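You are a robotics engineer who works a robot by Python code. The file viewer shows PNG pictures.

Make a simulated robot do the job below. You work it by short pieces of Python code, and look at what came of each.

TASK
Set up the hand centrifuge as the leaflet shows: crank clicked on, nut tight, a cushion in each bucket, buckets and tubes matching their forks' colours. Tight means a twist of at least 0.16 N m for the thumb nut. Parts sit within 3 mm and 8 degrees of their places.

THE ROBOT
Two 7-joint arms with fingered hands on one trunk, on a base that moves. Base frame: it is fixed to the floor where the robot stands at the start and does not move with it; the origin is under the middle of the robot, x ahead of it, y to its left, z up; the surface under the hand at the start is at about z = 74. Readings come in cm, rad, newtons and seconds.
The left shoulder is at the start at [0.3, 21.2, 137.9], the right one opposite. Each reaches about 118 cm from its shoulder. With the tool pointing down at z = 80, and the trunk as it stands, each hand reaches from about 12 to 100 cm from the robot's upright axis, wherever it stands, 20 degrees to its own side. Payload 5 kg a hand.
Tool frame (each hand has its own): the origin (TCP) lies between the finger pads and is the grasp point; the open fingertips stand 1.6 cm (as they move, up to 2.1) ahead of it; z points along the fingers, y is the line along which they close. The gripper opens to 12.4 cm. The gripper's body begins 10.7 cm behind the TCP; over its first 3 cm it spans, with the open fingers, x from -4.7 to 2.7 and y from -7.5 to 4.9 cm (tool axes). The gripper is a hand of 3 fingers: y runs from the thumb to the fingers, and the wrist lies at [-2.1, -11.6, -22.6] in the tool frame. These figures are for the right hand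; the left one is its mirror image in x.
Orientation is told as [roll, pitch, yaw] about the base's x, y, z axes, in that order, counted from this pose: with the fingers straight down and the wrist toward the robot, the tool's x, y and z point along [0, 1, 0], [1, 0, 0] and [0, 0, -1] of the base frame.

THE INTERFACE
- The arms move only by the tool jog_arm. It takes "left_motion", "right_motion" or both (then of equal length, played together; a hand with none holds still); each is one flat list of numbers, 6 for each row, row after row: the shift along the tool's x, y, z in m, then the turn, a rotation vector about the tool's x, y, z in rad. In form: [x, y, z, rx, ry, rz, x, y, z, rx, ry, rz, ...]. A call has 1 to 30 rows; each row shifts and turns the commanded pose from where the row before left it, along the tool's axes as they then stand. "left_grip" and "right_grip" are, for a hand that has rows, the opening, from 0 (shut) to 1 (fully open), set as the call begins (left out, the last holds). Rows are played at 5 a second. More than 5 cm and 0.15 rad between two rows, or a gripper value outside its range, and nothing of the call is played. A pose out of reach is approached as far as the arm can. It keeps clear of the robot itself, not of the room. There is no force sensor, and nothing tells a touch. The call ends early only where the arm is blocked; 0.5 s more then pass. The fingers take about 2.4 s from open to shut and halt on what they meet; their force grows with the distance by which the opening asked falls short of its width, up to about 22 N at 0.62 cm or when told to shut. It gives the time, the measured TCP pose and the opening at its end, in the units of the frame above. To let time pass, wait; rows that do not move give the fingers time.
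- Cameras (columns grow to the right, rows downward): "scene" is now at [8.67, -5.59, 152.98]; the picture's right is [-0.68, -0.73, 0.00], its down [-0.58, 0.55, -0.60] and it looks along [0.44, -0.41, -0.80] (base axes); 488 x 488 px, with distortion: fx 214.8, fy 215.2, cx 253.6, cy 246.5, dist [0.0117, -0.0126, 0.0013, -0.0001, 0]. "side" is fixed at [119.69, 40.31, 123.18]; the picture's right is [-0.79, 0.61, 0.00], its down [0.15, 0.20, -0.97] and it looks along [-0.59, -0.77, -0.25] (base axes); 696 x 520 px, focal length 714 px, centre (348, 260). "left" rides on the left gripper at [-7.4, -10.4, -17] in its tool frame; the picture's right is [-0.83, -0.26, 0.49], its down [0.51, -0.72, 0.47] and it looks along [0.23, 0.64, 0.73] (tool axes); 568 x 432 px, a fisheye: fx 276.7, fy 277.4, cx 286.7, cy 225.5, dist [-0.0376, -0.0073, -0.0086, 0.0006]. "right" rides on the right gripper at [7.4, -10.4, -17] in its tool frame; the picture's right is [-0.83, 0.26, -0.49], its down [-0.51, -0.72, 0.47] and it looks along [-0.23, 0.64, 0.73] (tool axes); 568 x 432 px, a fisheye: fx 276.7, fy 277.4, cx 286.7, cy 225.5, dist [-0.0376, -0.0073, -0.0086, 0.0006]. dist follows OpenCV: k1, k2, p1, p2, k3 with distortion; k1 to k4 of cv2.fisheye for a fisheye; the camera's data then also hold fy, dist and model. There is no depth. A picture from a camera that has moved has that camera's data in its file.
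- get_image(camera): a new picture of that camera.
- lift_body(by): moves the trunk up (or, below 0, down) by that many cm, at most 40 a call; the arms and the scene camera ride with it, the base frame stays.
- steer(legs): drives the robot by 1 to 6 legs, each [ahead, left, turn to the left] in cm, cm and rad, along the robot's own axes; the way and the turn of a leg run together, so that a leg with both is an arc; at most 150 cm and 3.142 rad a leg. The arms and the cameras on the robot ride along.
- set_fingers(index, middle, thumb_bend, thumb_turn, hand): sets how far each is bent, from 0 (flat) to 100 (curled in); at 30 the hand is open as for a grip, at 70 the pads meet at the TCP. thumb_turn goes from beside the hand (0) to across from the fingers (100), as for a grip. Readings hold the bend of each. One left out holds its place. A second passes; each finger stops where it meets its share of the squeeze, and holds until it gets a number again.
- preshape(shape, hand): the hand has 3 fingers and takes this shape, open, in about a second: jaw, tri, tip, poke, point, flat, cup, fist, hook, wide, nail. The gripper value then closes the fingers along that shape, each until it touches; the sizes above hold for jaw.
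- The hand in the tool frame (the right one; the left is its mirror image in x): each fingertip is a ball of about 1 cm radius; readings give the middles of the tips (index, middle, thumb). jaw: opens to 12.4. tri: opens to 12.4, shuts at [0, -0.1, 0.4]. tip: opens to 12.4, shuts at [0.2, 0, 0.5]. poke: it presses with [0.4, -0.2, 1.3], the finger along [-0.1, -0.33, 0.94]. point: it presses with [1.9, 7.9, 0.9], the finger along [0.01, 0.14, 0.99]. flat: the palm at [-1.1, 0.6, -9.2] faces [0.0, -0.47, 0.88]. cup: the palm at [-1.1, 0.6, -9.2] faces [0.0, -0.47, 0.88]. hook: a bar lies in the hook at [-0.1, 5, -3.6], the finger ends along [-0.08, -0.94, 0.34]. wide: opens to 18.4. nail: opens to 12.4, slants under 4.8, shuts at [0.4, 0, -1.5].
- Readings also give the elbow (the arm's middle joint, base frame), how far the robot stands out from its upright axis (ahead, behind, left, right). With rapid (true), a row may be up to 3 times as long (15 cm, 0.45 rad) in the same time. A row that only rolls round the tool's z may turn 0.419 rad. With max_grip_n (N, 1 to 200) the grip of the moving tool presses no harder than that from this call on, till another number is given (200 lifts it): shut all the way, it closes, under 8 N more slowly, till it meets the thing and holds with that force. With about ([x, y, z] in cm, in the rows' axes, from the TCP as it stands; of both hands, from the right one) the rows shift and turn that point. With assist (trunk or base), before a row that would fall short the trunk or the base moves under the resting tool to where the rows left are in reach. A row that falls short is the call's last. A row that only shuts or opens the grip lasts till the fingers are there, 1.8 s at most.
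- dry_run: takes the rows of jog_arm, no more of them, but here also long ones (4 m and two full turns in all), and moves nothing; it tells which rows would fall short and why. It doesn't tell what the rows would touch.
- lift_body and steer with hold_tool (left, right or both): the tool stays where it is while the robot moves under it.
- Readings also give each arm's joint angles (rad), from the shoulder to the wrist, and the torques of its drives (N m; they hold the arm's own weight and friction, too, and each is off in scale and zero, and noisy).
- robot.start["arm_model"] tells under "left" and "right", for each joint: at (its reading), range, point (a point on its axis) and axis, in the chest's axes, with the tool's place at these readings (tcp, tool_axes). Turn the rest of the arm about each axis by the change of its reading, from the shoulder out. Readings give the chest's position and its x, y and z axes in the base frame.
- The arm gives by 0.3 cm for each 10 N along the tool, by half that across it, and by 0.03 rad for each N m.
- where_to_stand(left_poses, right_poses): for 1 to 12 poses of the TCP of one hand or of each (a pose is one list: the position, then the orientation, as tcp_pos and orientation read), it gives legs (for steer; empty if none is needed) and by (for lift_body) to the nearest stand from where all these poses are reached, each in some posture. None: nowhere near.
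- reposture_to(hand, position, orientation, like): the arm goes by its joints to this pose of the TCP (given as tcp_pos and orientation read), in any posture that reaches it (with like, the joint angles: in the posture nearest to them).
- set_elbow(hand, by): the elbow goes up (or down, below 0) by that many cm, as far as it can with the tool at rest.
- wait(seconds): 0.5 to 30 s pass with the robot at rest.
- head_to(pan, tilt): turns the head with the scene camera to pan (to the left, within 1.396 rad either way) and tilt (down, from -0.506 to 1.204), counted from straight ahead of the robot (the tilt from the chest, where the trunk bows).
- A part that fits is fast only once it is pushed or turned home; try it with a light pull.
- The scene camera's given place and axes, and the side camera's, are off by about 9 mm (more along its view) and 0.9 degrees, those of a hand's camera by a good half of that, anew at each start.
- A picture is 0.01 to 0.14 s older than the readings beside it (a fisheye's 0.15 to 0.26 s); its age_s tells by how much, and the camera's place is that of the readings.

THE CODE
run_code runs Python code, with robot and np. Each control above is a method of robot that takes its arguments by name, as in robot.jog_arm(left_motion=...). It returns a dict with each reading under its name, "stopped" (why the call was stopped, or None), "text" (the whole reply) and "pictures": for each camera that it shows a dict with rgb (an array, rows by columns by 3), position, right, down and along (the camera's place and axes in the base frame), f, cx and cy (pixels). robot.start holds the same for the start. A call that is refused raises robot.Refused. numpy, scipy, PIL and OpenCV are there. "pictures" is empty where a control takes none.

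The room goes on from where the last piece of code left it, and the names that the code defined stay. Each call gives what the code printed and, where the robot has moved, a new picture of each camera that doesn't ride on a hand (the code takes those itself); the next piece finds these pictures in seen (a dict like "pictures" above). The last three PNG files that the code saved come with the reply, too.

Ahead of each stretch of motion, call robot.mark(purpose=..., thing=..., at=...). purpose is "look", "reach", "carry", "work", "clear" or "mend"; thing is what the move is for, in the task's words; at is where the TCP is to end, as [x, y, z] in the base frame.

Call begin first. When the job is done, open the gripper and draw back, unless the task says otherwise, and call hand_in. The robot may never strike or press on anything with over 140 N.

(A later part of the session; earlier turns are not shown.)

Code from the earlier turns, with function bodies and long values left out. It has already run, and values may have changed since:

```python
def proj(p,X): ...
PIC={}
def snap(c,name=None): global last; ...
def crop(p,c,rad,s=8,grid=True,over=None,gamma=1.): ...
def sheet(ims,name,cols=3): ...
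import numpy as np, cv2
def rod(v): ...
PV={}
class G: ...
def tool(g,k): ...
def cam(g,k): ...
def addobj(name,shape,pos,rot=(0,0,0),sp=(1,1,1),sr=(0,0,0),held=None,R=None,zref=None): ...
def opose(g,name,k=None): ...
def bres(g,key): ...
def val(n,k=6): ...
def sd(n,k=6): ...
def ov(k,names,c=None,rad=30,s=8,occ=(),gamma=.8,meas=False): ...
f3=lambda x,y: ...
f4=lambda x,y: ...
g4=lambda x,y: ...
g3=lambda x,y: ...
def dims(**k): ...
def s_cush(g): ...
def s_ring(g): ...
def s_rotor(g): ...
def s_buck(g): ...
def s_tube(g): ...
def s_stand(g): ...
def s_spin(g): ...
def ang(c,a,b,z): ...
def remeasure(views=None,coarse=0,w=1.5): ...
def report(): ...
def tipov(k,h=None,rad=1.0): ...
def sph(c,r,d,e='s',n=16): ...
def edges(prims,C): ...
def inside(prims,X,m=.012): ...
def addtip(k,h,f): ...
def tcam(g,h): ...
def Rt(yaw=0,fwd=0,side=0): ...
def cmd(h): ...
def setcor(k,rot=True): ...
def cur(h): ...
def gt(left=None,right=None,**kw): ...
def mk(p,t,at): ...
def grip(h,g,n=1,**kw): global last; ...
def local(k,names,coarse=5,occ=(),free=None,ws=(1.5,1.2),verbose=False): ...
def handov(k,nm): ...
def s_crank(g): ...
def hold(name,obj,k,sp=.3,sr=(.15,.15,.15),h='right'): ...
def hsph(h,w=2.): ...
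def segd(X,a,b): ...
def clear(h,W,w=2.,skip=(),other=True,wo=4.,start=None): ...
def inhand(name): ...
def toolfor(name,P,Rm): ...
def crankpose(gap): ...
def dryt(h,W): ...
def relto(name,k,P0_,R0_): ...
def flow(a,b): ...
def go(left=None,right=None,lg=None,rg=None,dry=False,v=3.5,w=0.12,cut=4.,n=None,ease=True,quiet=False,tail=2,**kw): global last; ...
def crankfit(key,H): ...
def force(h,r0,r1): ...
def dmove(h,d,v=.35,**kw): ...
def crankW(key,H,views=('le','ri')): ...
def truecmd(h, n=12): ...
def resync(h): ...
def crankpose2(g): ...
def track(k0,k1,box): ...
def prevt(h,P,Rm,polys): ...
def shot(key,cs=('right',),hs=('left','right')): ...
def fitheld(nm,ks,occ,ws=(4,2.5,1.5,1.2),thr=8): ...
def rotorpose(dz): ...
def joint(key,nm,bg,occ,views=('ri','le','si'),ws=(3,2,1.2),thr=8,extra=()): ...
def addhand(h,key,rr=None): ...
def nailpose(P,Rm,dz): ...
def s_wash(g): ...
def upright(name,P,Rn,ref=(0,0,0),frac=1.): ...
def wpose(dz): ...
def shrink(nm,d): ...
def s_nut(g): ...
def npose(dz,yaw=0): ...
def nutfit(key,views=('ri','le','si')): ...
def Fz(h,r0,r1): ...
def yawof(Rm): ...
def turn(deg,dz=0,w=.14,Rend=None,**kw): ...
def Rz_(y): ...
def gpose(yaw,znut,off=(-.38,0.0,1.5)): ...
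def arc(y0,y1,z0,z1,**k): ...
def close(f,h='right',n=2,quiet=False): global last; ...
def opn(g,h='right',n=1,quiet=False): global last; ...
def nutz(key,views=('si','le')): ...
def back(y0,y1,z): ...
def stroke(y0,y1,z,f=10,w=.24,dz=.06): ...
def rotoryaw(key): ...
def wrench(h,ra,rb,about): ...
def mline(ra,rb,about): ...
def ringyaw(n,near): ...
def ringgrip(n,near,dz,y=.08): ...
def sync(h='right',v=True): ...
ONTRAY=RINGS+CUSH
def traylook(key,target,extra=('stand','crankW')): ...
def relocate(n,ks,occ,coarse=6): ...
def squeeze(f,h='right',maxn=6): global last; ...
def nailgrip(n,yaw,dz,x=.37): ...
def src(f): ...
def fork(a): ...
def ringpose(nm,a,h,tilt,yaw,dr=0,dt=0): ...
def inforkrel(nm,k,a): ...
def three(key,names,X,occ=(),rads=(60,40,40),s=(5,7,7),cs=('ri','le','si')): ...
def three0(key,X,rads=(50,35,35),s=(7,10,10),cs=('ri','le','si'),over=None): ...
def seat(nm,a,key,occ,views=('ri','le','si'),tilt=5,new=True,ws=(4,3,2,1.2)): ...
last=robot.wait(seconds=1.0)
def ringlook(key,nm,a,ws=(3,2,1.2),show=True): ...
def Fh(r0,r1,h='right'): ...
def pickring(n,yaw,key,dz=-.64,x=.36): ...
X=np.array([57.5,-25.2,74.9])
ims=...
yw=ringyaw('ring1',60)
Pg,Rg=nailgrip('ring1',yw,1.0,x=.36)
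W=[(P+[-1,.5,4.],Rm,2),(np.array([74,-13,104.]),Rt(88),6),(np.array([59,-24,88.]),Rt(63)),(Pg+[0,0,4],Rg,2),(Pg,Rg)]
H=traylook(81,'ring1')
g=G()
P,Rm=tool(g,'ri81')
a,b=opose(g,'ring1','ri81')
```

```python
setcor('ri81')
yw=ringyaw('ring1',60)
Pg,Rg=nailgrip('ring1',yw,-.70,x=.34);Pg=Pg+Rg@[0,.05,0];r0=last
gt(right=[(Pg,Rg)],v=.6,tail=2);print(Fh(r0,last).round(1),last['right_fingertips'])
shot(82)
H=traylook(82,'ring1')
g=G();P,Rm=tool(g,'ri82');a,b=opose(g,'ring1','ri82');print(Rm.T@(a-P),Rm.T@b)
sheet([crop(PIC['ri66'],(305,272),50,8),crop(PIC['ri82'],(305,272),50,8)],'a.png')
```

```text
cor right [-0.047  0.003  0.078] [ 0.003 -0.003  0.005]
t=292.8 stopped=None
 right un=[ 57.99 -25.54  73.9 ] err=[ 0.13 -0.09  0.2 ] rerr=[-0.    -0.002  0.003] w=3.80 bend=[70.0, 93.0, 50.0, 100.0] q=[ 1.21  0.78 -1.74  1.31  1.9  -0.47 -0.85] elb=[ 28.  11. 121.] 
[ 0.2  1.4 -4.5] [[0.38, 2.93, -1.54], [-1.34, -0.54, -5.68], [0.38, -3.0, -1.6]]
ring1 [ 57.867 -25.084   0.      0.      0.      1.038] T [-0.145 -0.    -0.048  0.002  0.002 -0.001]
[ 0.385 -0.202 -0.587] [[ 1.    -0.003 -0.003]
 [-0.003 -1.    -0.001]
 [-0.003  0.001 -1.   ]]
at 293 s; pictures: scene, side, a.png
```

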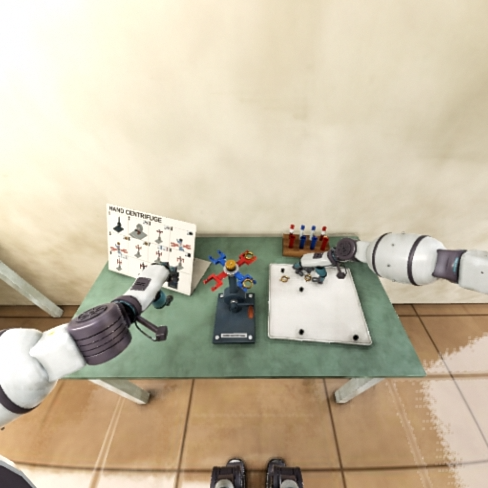

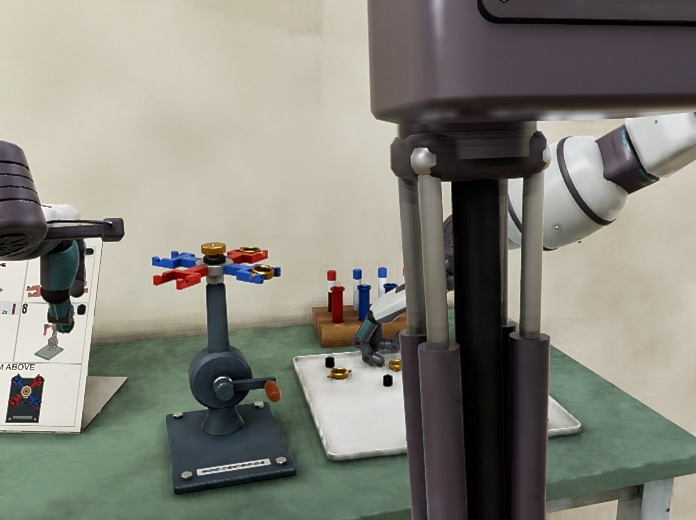

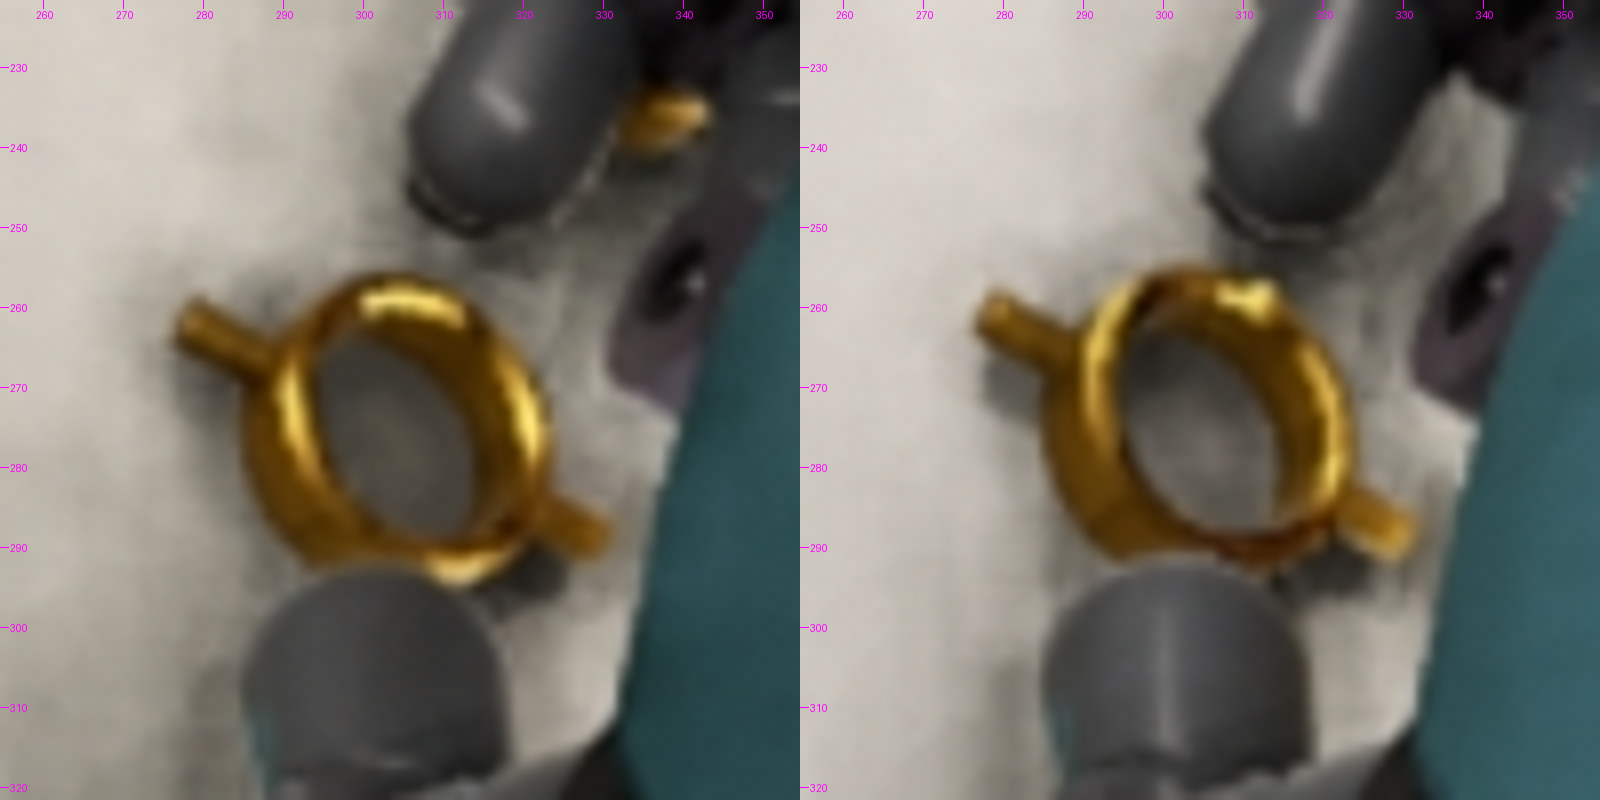

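```python
squeeze(5,maxn=4)
Pq,Rq=opose(G(),'ring1');addobj('rg1',s_ring,[.37,-.11,-.5],sp=(.2,.2,.2),sr=(.1,.08,.1),held='right',R=Rg.T@Rq)
ONTRAY.remove('ring1')
shot(83)
mk('carry','trunnion ring',Pg+[0,0,3.2])
gt(right=[(Pg+[0,0,3.2],Rg)],v=.8,tail=2)
shot(84);print(last['right_fingertips'])
sheet([crop(PIC[k],(305,272),40,8) for k in('ri67','ri68','ri79','ri83','ri84')],'a.png',3)
```

```text
squeeze [2.39, 2.39] 295.1 [[0.42, 2.15, -1.53], [-1.26, -0.38, -6.72], [0.36, -2.41, -1.7]]
t=296.8 stopped=None
 right un=[ 57.91 -25.44  76.82] err=[ 0.04  0.02 -0.08] rerr=[0.001 0.001 0.003] w=2.38 bend=[72.0, 100.0, 50.0, 100.0] q=[ 1.27  0.81 -1.77  1.37  1.87 -0.48 -0.78] elb=[ 27.  11. 123.] 
[[0.49, 2.03, -1.54], [-1.24, -0.26, -6.87], [0.36, -2.41, -1.7]]
at 297 s; pictures: scene, side, a.png
```

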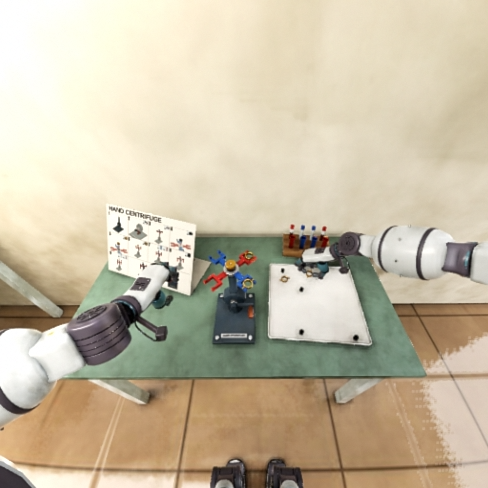

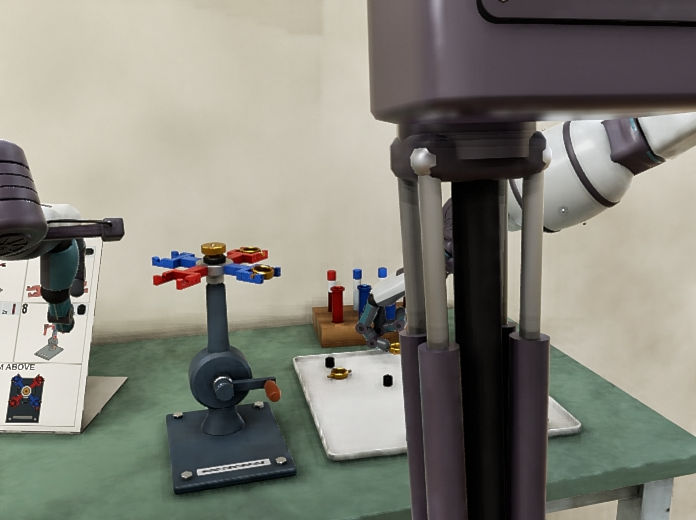

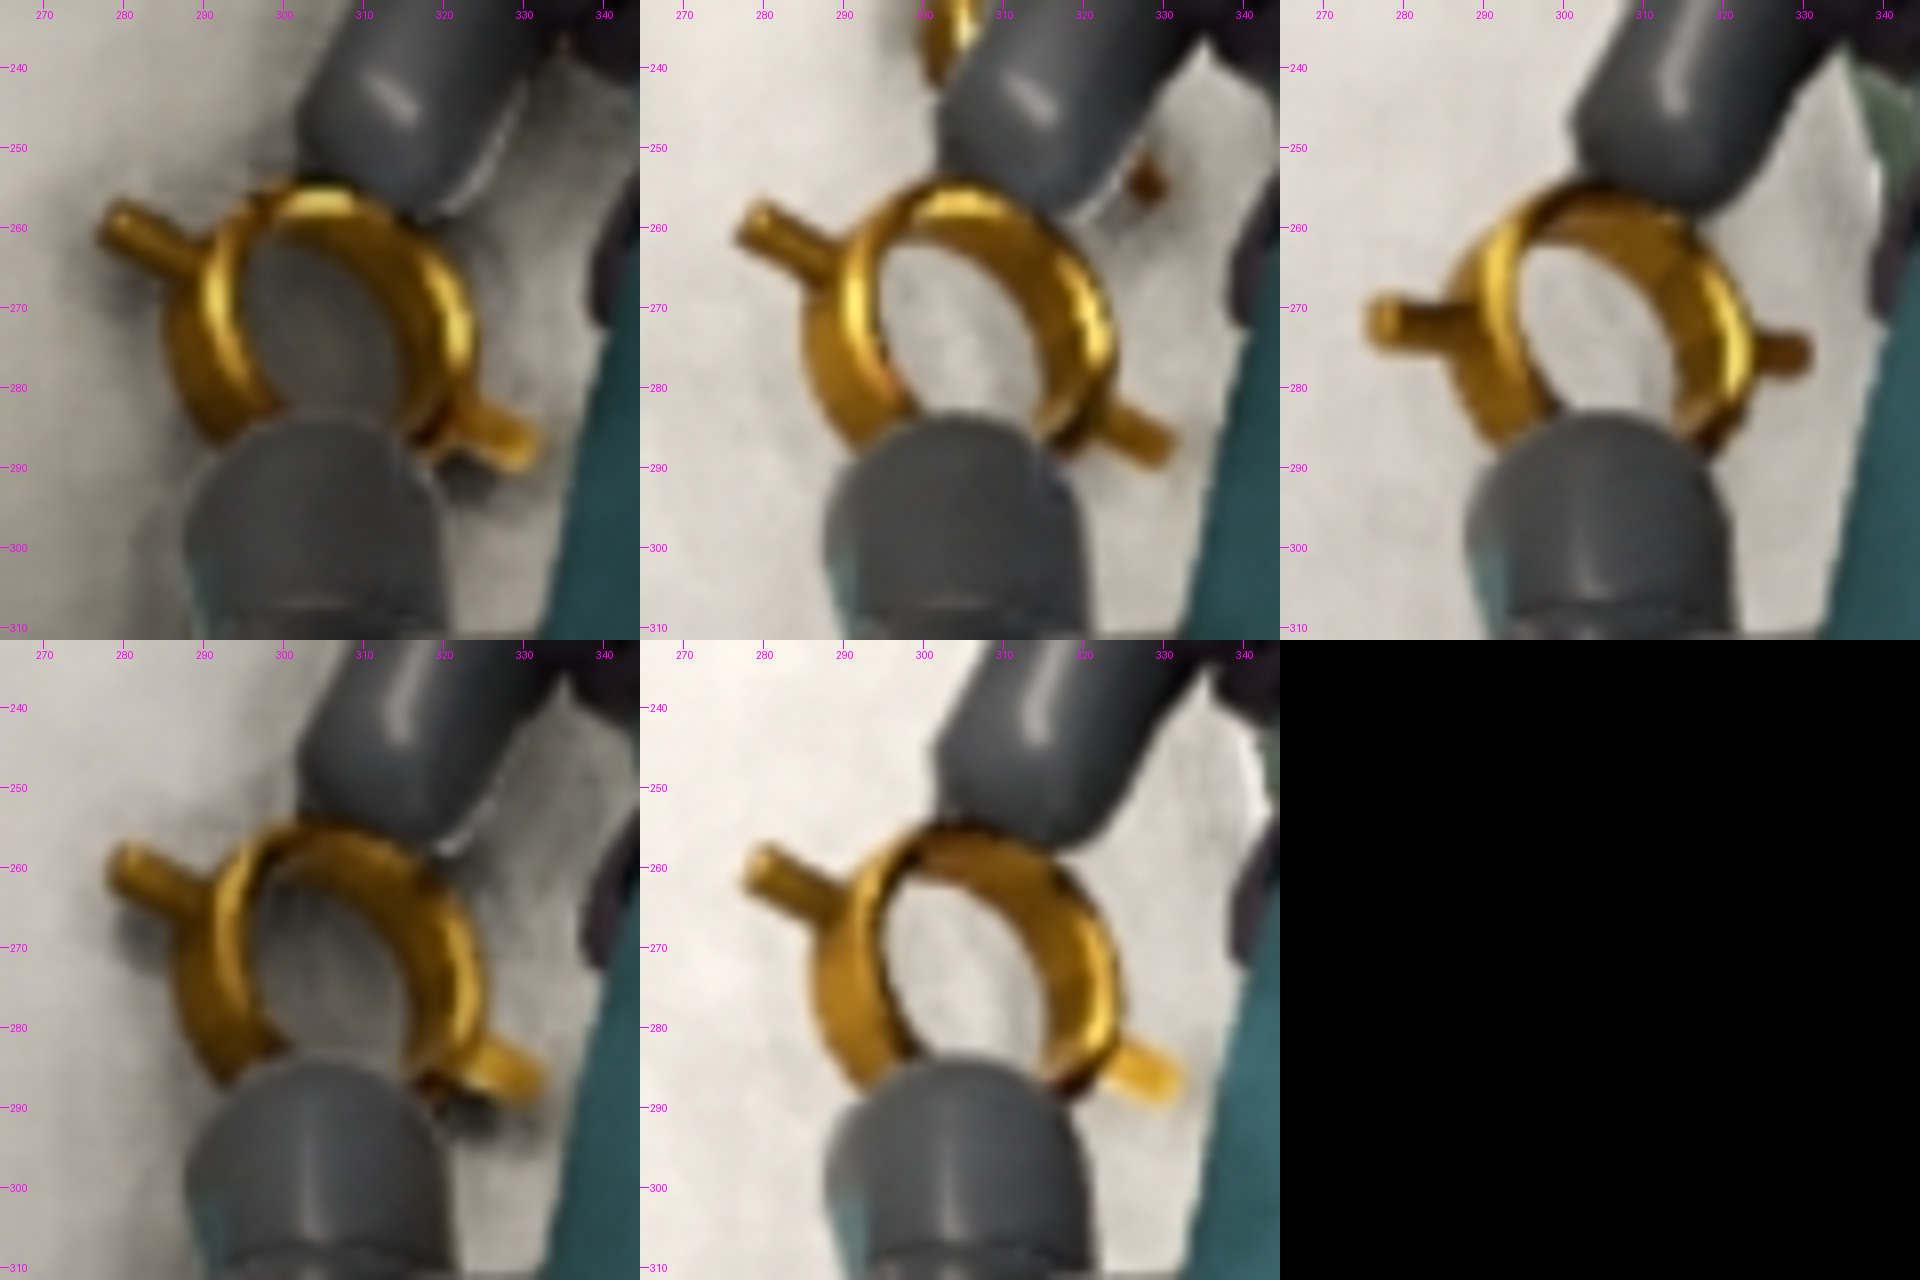

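```python
C,e,t=fork(45)
addobj('rg1',s_ring,[.36,-.11,-.56],sp=(.2,.2,.2),sr=(.1,.08,.1),held='right',R=rod([.02,0,0])@Rg.T@Rq)
Pp,Rp=ringpose('rg1',45,3.0,5,135);print(Pp,Rp)
P,Rm=cur('right')
W1=[(P+[1.,1,7],Rt(63),3),(P+[4,4,15],Rt(74))]
W=[(np.array([74,-12,104.]),Rt(105),6),(Pp+[-2.5,0,3.6],Rt(132),2.5),(Pp,Rp)]
clear('right',W1+W,w=2.5);gt(right=W1+W,dry=True)
mk('carry','trunnion ring',Pp)
gt(right=W1,v=2.5,tail=0)
if last['right_gripper_width']>2.2:
    gt(right=W,v=3,tail=2)
    H=ringlook(85,'rg1',45)
```

```text
[94.413 -6.267 99.597] [[-0.704  0.708 -0.049]
 [ 0.71   0.702 -0.05 ]
 [-0.001 -0.07  -0.998]]
{'column': (1.8, 10, [90.0, -7.0, 103.0]), 'rotor': (-0.7, 10, [94.0, -6.0, 100.0]), 'table': (1.0, 10, [58.0, -25.0, 77.0]), 'other': (4.0, 9, [94.0, -6.0, 100.0])}
21 every row is in reach
t=298.9 stopped=None
 right un=[ 61.86 -21.41  91.86] err=[-0.01  0.05 -0.04] rerr=[ 0.003  0.002 -0.005] w=2.38 bend=[72.0, 100.0, 50.0, 100.0] q=[ 1.47  0.91 -1.76  1.65  1.86 -0.7  -0.78] elb=[ 24.  12. 130.] 
t=302.8 stopped=None
 right un=[94.39 -6.38 99.55] err=[-0.07 -0.11  0.03] rerr=[-0.004 -0.    -0.002] w=2.23 bend=[72.0, 97.0, 50.0, 100.0] q=[ 1.56  0.34 -1.74  1.7   1.94 -1.09 -1.13] elb=[ 47.  -3. 132.] 
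rg1 [ 0.317 -0.19  -0.547  0.017 -0.01   0.034] T [-0.007  0.012 -0.03   0.001  0.002  0.003] [('ri', 79, 0.58), ('le', 50, 0.3), ('si', 64, 0.47)]
rg1 pin centre r,t,h [-0.09 -0.02  2.89] pin yaw,roll deg [ 2.2 -0.8] tilt (top outward) 6.4
[ 0.317 -0.19  -0.547] [ 0.009  0.037 -0.999] 2.23
at 303 s; pictures: scene, side, a.png
```

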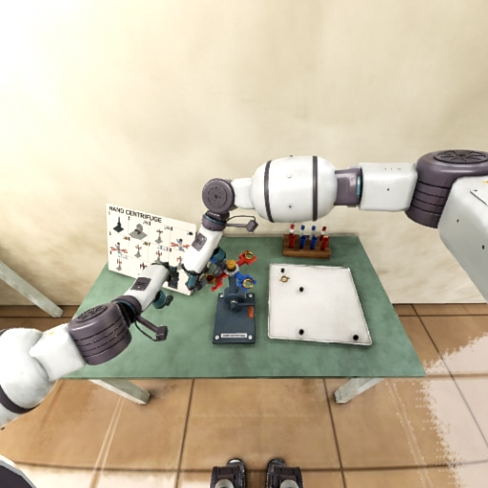

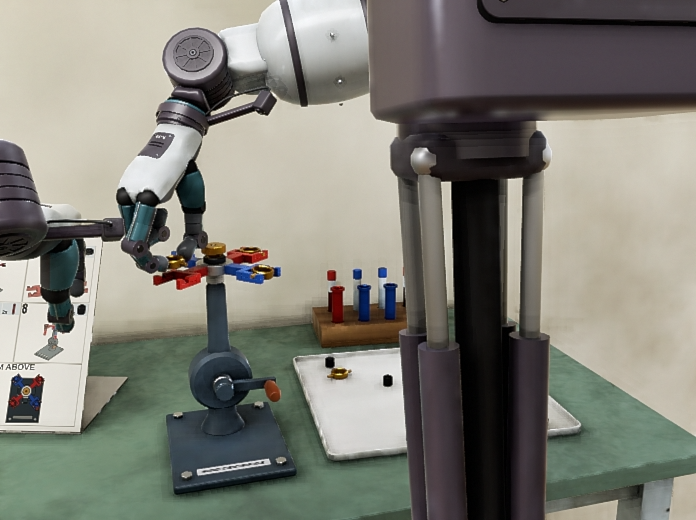

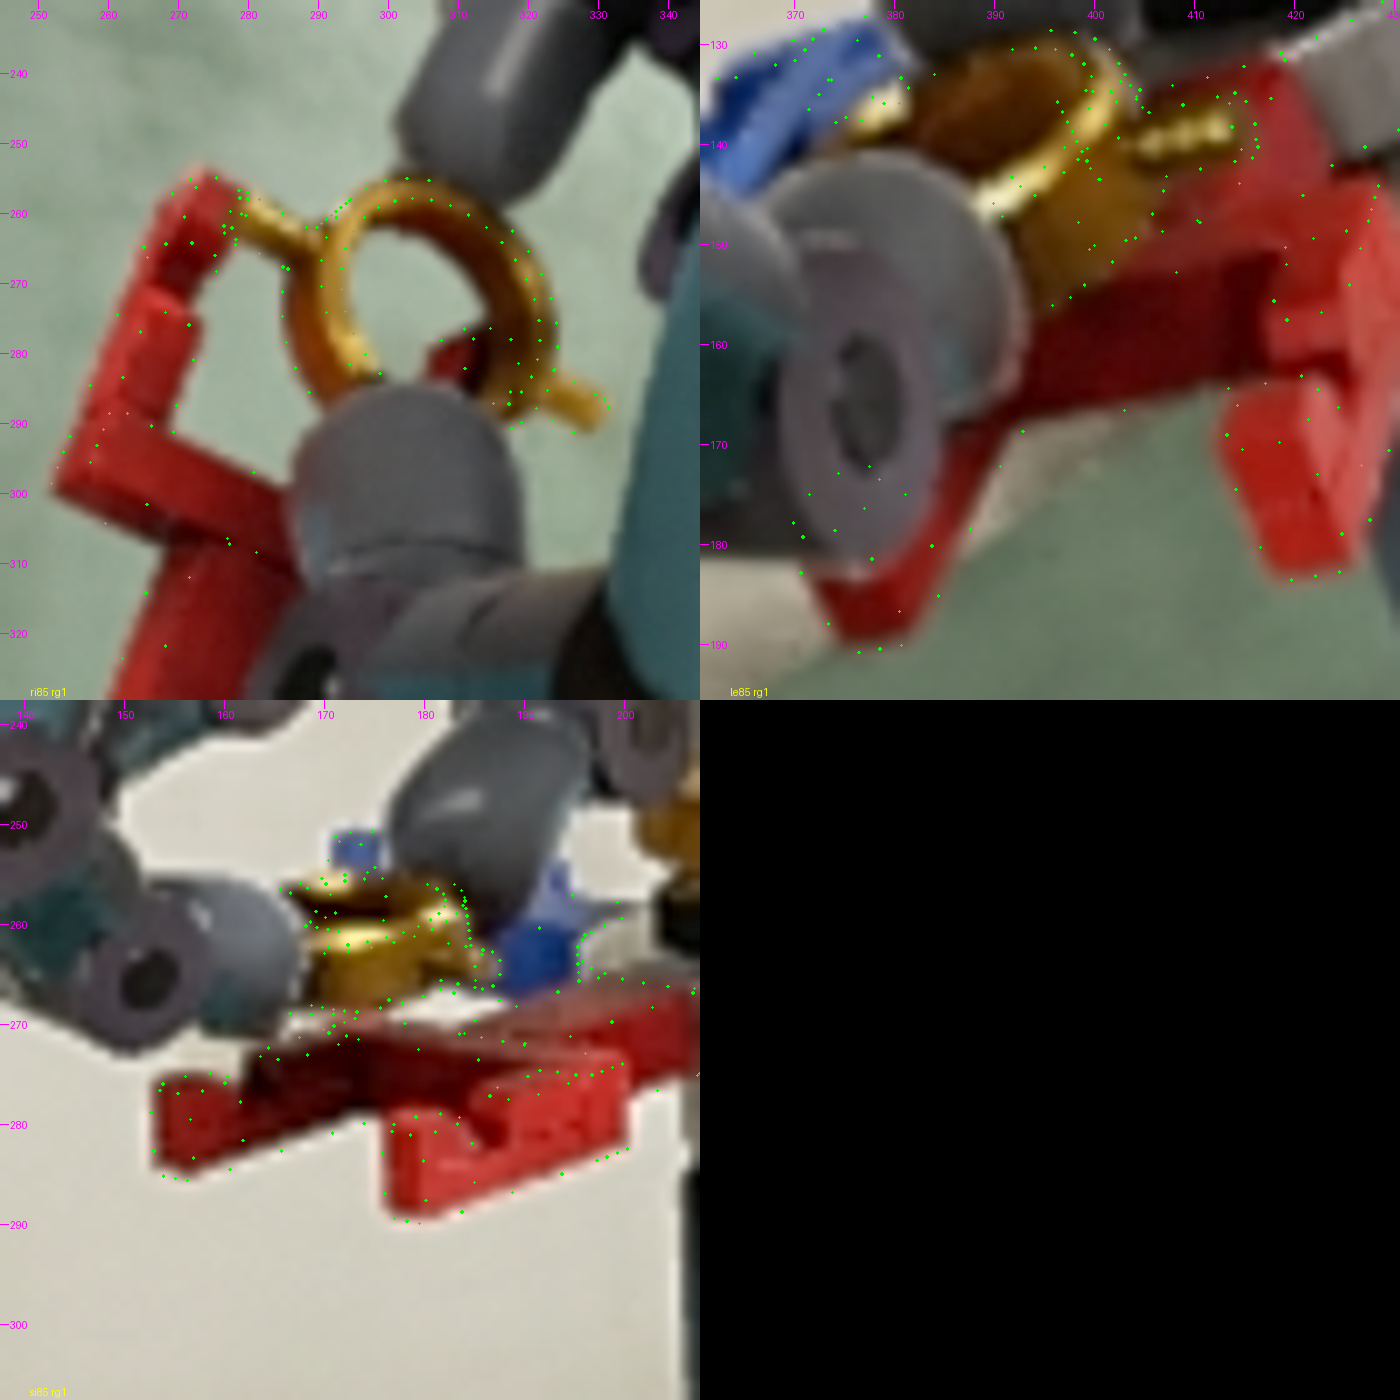

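```python
setcor('ri85')
Pp,Rp=ringpose('rg1',45,1.42,6.5,135,dr=.03)
P,Rm=cur('right');print(P,Pp,Rp)
r0=last
gt(right=[(Pp+[0,0,.9],Rp,.3),(Pp,Rp)],v=.5,tail=2)
force('right',r0,last)
H=ringlook(86,'rg1',45,show=False)
sheet(three0(86,C+[0,0,1.5]-e*1.5,rads=(70,70,50),s=(5,5,7)),'a.png',2)
```

```text
cor right [-0.074  0.    -0.029] [-0.003  0.003 -0.   ]
[94.387 -6.27  99.49 ] [94.448 -6.158 98.02 ] [[-0.727  0.684 -0.063]
 [ 0.686  0.726 -0.049]
 [ 0.012 -0.079 -0.997]]
t=304.4 stopped=None
 right un=[94.36 -6.15 98.02] err=[-0.16  0.   -0.03] rerr=[-0.001 -0.001 -0.   ] w=2.23 bend=[72.0, 97.0, 50.0, 100.0] q=[ 1.54  0.32 -1.74  1.67  1.95 -1.12 -1.18] elb=[ 48.  -3. 130.] 
F by hand [-0.1  0.3  0.6] dtau [ 0.79 -0.75 -0.33  0.24  0.01 -0.11  0.06]
rg1 [ 0.298 -0.201 -0.566  0.006 -0.015  0.022] T [-0.001 -0.056  0.062 -0.002  0.001  0.002] [('ri', 75, 0.44), ('le', 48, 0.33), ('si', 61, 0.38)]
rg1 pin centre r,t,h [-0.04 -0.    1.48] pin yaw,roll deg [-0.8 -0.3] tilt (top outward) 5.8
[ 0.298 -0.201 -0.566] [ 0.015  0.026 -1.   ] 2.23
at 304 s; pictures: scene, side, a.png
```

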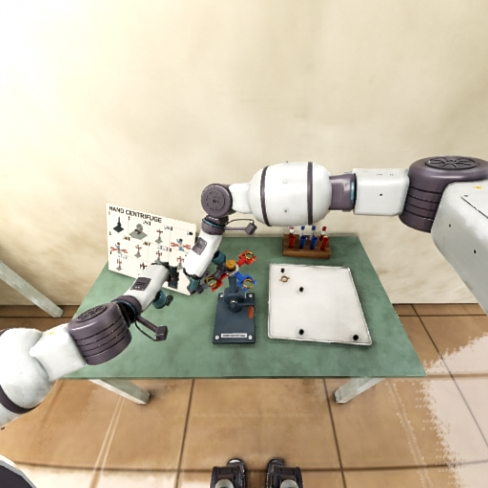

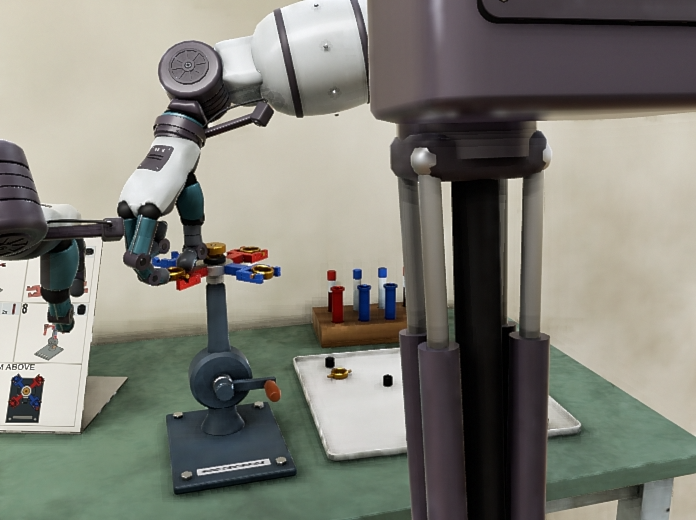

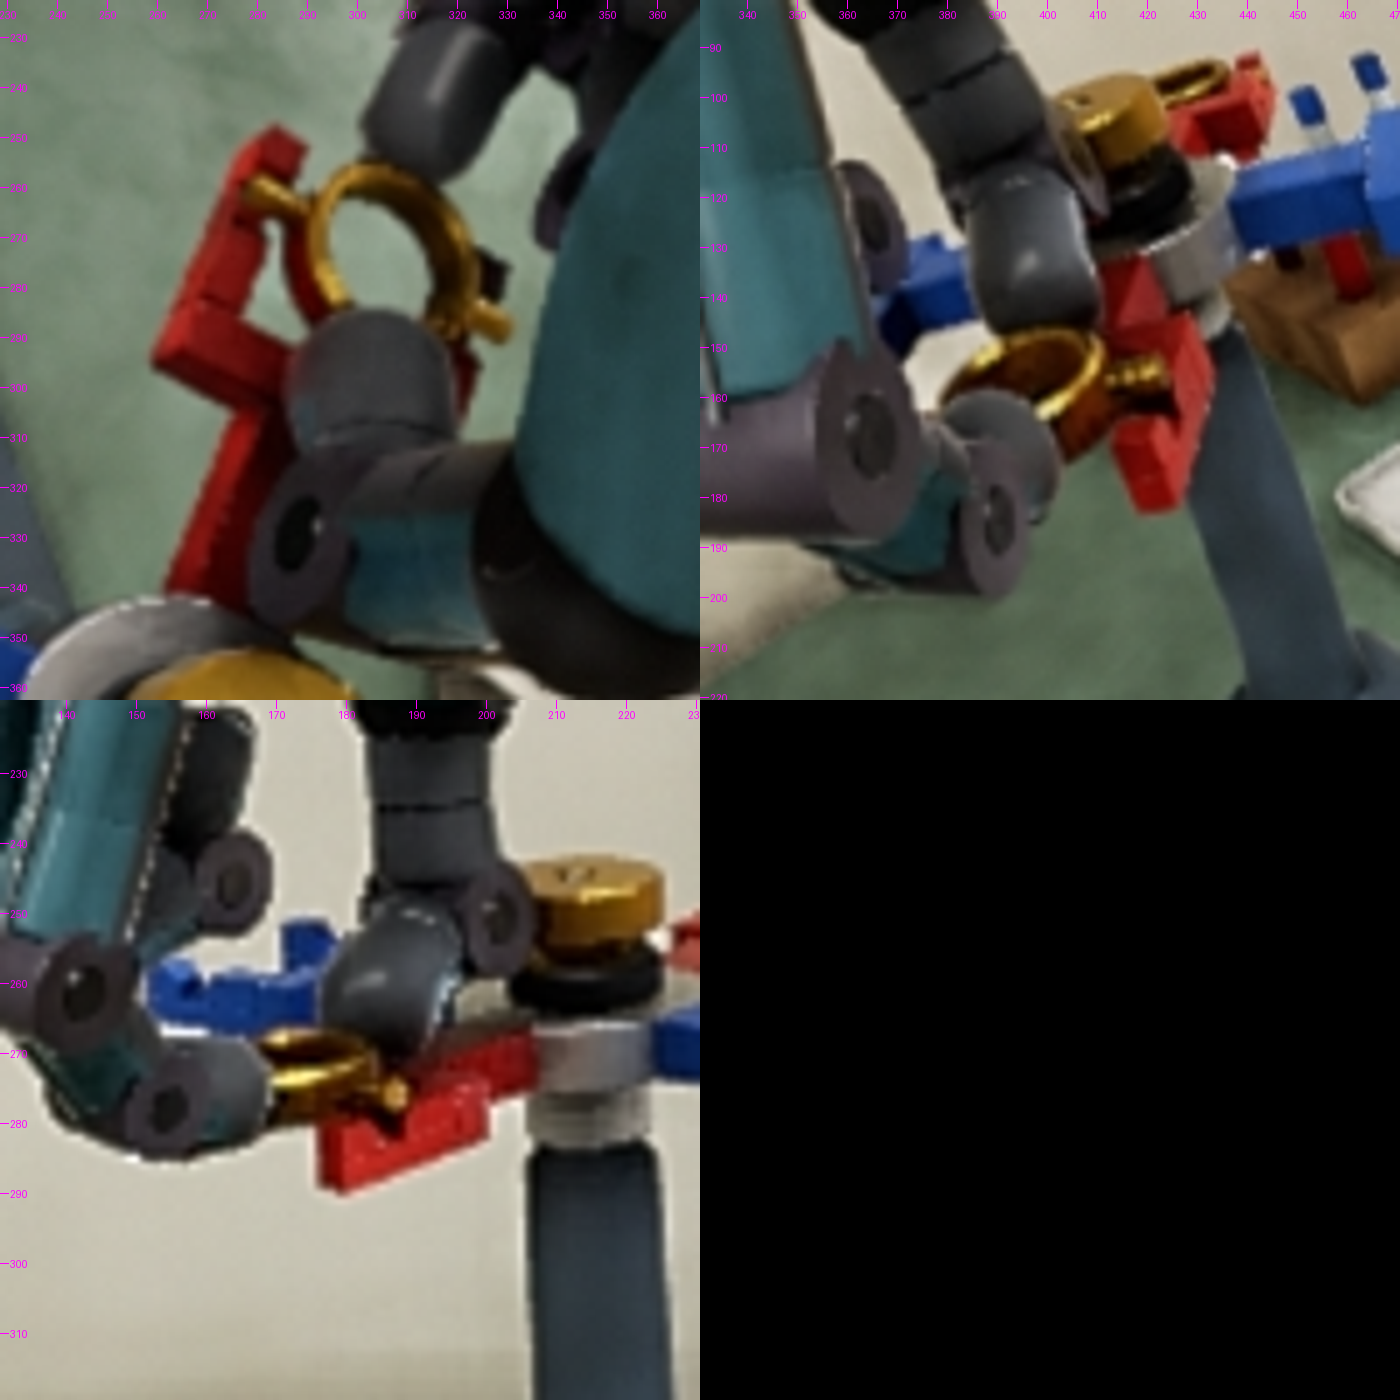

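```python
P,Rm=cur('right');r0=last
gt(right=[(P+e*.05+[0,0,-.2],Rm)],v=.5,tail=1)
force('right',r0,last)
mk('clear','trunnion ring',P+[0,0,3])
opn(.25,n=2)
shot(87,('right','left','side'));H=addhand('right',87)
seat('rFL',45,87,[H,'nutW'],tilt=5)
sheet(three(87,['rFL'],C+[0,0,1.],[H,'rotorW','nutW'],rads=(35,35,25),s=(10,10,14)),'a.png',2)
```

```text
t=304.9 stopped=None
 right un=[94.39 -6.02 97.83] err=[-0.17  0.1  -0.02] rerr=[-0.001 -0.001 -0.   ] w=2.26 bend=[72.0, 97.0, 50.0, 100.0] q=[ 1.54  0.32 -1.74  1.67  1.94 -1.12 -1.18] elb=[ 48.  -3. 130.] 
F by hand [ 0.2  0.6 -3.1] dtau [-1.64 -0.13 -1.76 -0.34 -0.06 -0.05 -0.01]
t=306.3 stopped=None
 right un=[94.45 -6.03 97.78] err=[-0.11  0.09 -0.07] rerr=[-0.003  0.001 -0.   ] w=3.26 bend=[71.0, 97.0, 50.0, 100.0] q=[ 1.54  0.32 -1.74  1.67  1.94 -1.11 -1.18] elb=[ 48.  -3. 130.] 
[[0.43, 2.4, -1.42], [-1.32, -0.36, -6.48], [0.36, -2.8, -1.56]]
rFL [94.159 -6.003 97.917  0.    -0.041 -0.006] T [-0.059 -0.125  0.092  0.002 -0.005 -0.001] [('ri', 85, 0.36), ('le', 57, 0.45), ('si', 67, 0.42)]
rFL pin centre r,t,h [0.07 0.02 0.75] pin yaw,roll deg [ 0.4 -1.7] tilt (top outward) 3.3
at 306 s; pictures: scene, side, a.png
```

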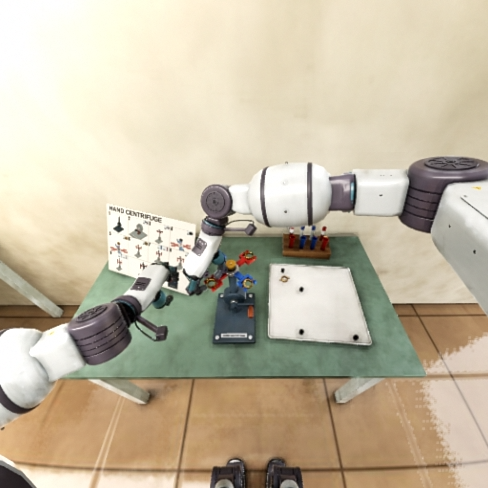

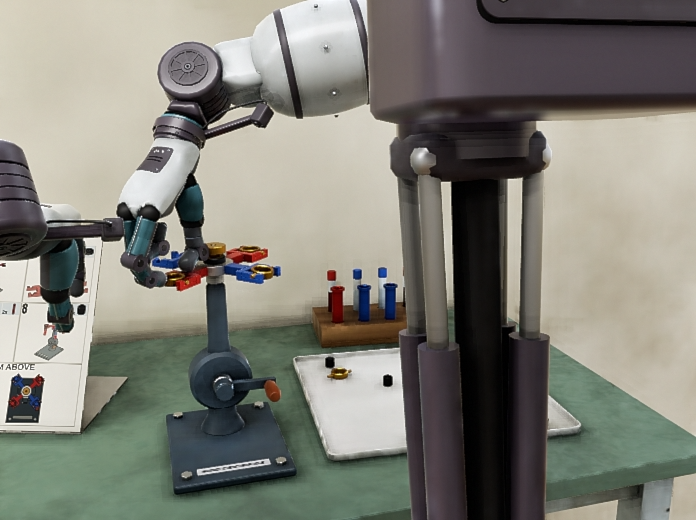

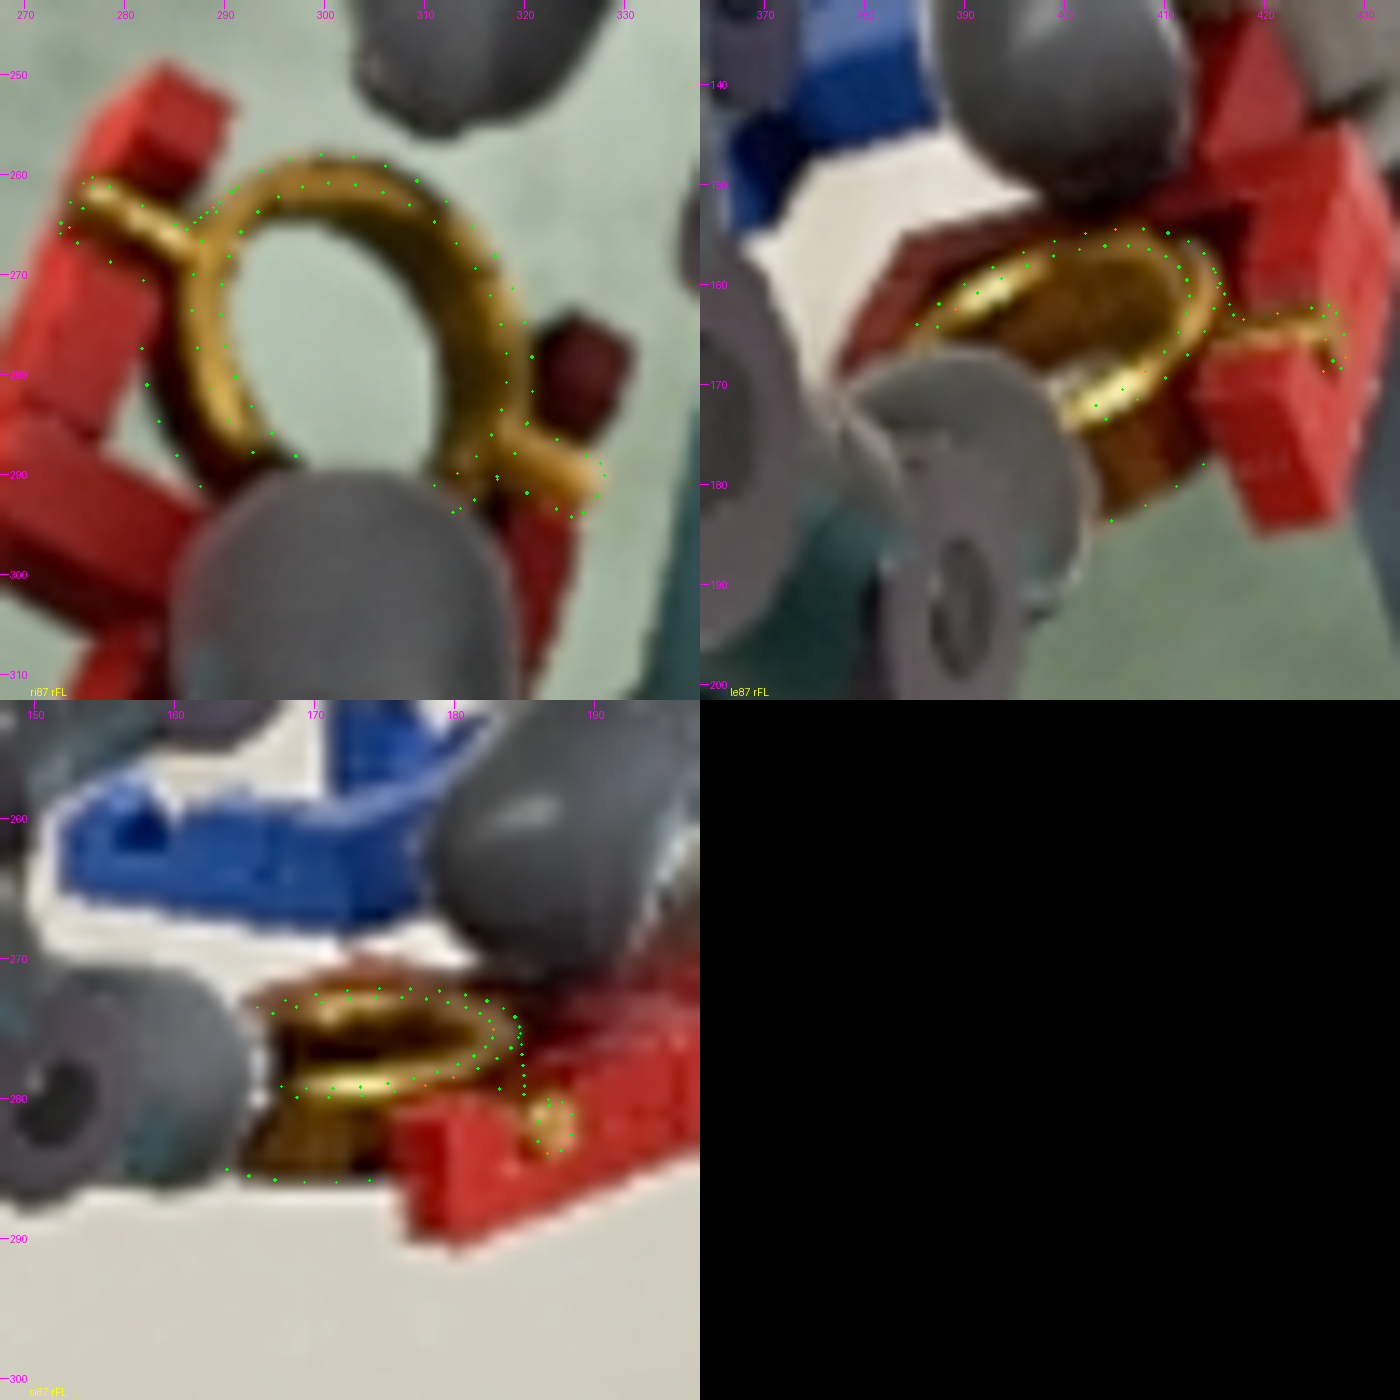

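```python
sync('right')
P,Rm=cur('right')
yw=ringyaw('ring0',20)+18;print(yw,val('ring0'),val('cush0'))
Pg,Rg=nailgrip('ring0',yw,1.3,x=.34)
W=[(P+[0,0,6]+e*.1,Rm,2),(np.array([77,-16,104.5]),Rt(88),6),(np.array([68.2,-24,90.]),Rt(45)),(Pg+[0,0,4],Rg,2),(Pg,Rg)]
clear('right',W[1:],w=3.9,start=W[0][:2]);gt(right=W,dry=True)
```

```text
sync [-0.08  0.03  0.03] [-0.     0.     0.001] 0.09
37.13506351566318 [ 68.14  -24.514   0.      0.      0.     -2.808] [ 68.582 -28.898   0.      0.      0.      0.   ]
{'column': (1.4, 5, [86.0, -11.0, 104.0]), 'rotor': (2.6, 0, [75.0, -17.0, 102.0]), 'table': (-0.2, 10, [68.0, -25.0, 76.0]), 'other': (4.7, 7, [94.0, -6.0, 104.0])}
23 every row is in reach
at 306 s; pictures: scene, side
```

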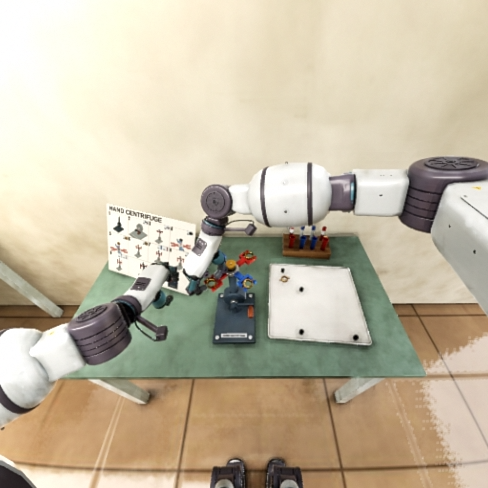

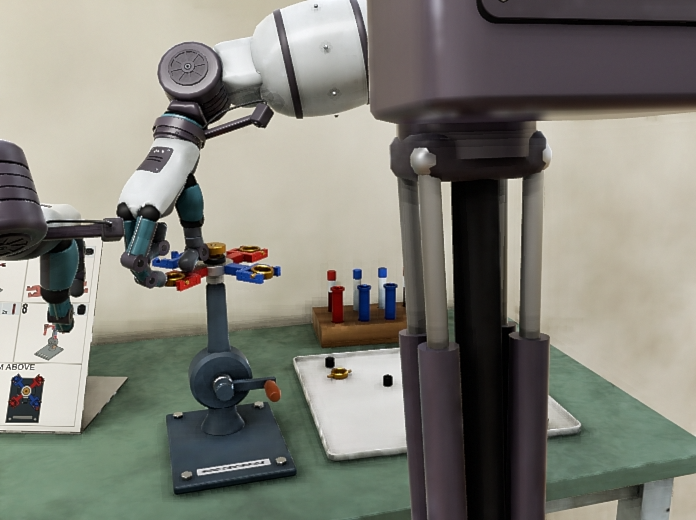

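```python
W=[(P+[0,0,6.3]+e*.1,Rm,2),(np.array([74,-17,105]),Rt(84),6),(np.array([68.,-24.3,90.]),Rt(45)),(Pg+[0,0,4],Rg,2),(Pg,Rg)]
clear('right',W[1:],w=3.9,start=W[0][:2])
mk('reach','trunnion ring',Pg)
gt(right=W,rg=.30,tail=2)
shot(88,('right','left','side'))
H=traylook(88,'ring0');relocate('ring0',['ri88'],[H],coarse=3)
g=G();P,Rm=tool(g,'ri88');a,b=opose(g,'ring0','ri88');print(Rm.T@(a-P),Rm.T@(opose(g,'cush0')[0]-P),last['right_fingertips'])
sheet([ov('ri88',['ring0','cush0'],c=(315,262),rad=75,s=6,occ=[H]),crop(PIC['si88'],(215,262),75,6),crop(PIC['le88'],(425,135),90,5),crop(PIC['si88'],(340,365),45,10)],'a.png',2)
```

```text
{'column': (1.7, 5, [85.0, -11.0, 105.0]), 'rotor': (3.7, 5, [90.0, -9.0, 104.0]), 'table': (-0.2, 10, [68.0, -25.0, 76.0]), 'other': (4.7, 7, [94.0, -6.0, 104.0])}
t=311.1 stopped=None
 right un=[ 68.02 -24.77  75.96] err=[0.02 0.03 0.15] rerr=[-0.002 -0.004 -0.001] w=3.83 bend=[69.0, 93.0, 50.0, 100.0] q=[ 1.27  0.71 -1.82  1.52  0.84 -0.45  0.6 ] elb=[ 31.   8. 122.] 
ring0 [ 68.144 -24.513   0.      0.      0.     -2.841] T [-0.018 -0.05  -0.036  0.004 -0.003  0.   ]
ring0 [ 68.153 -24.51    0.      0.      0.     -2.865]
[ 0.289 -0.152  1.409] [-2.023  3.603  1.382] [[0.33, 2.84, -1.38], [-1.3, -0.34, -5.67], [0.27, -3.03, -1.65]]
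at 311 s; pictures: scene, side, a.png
```

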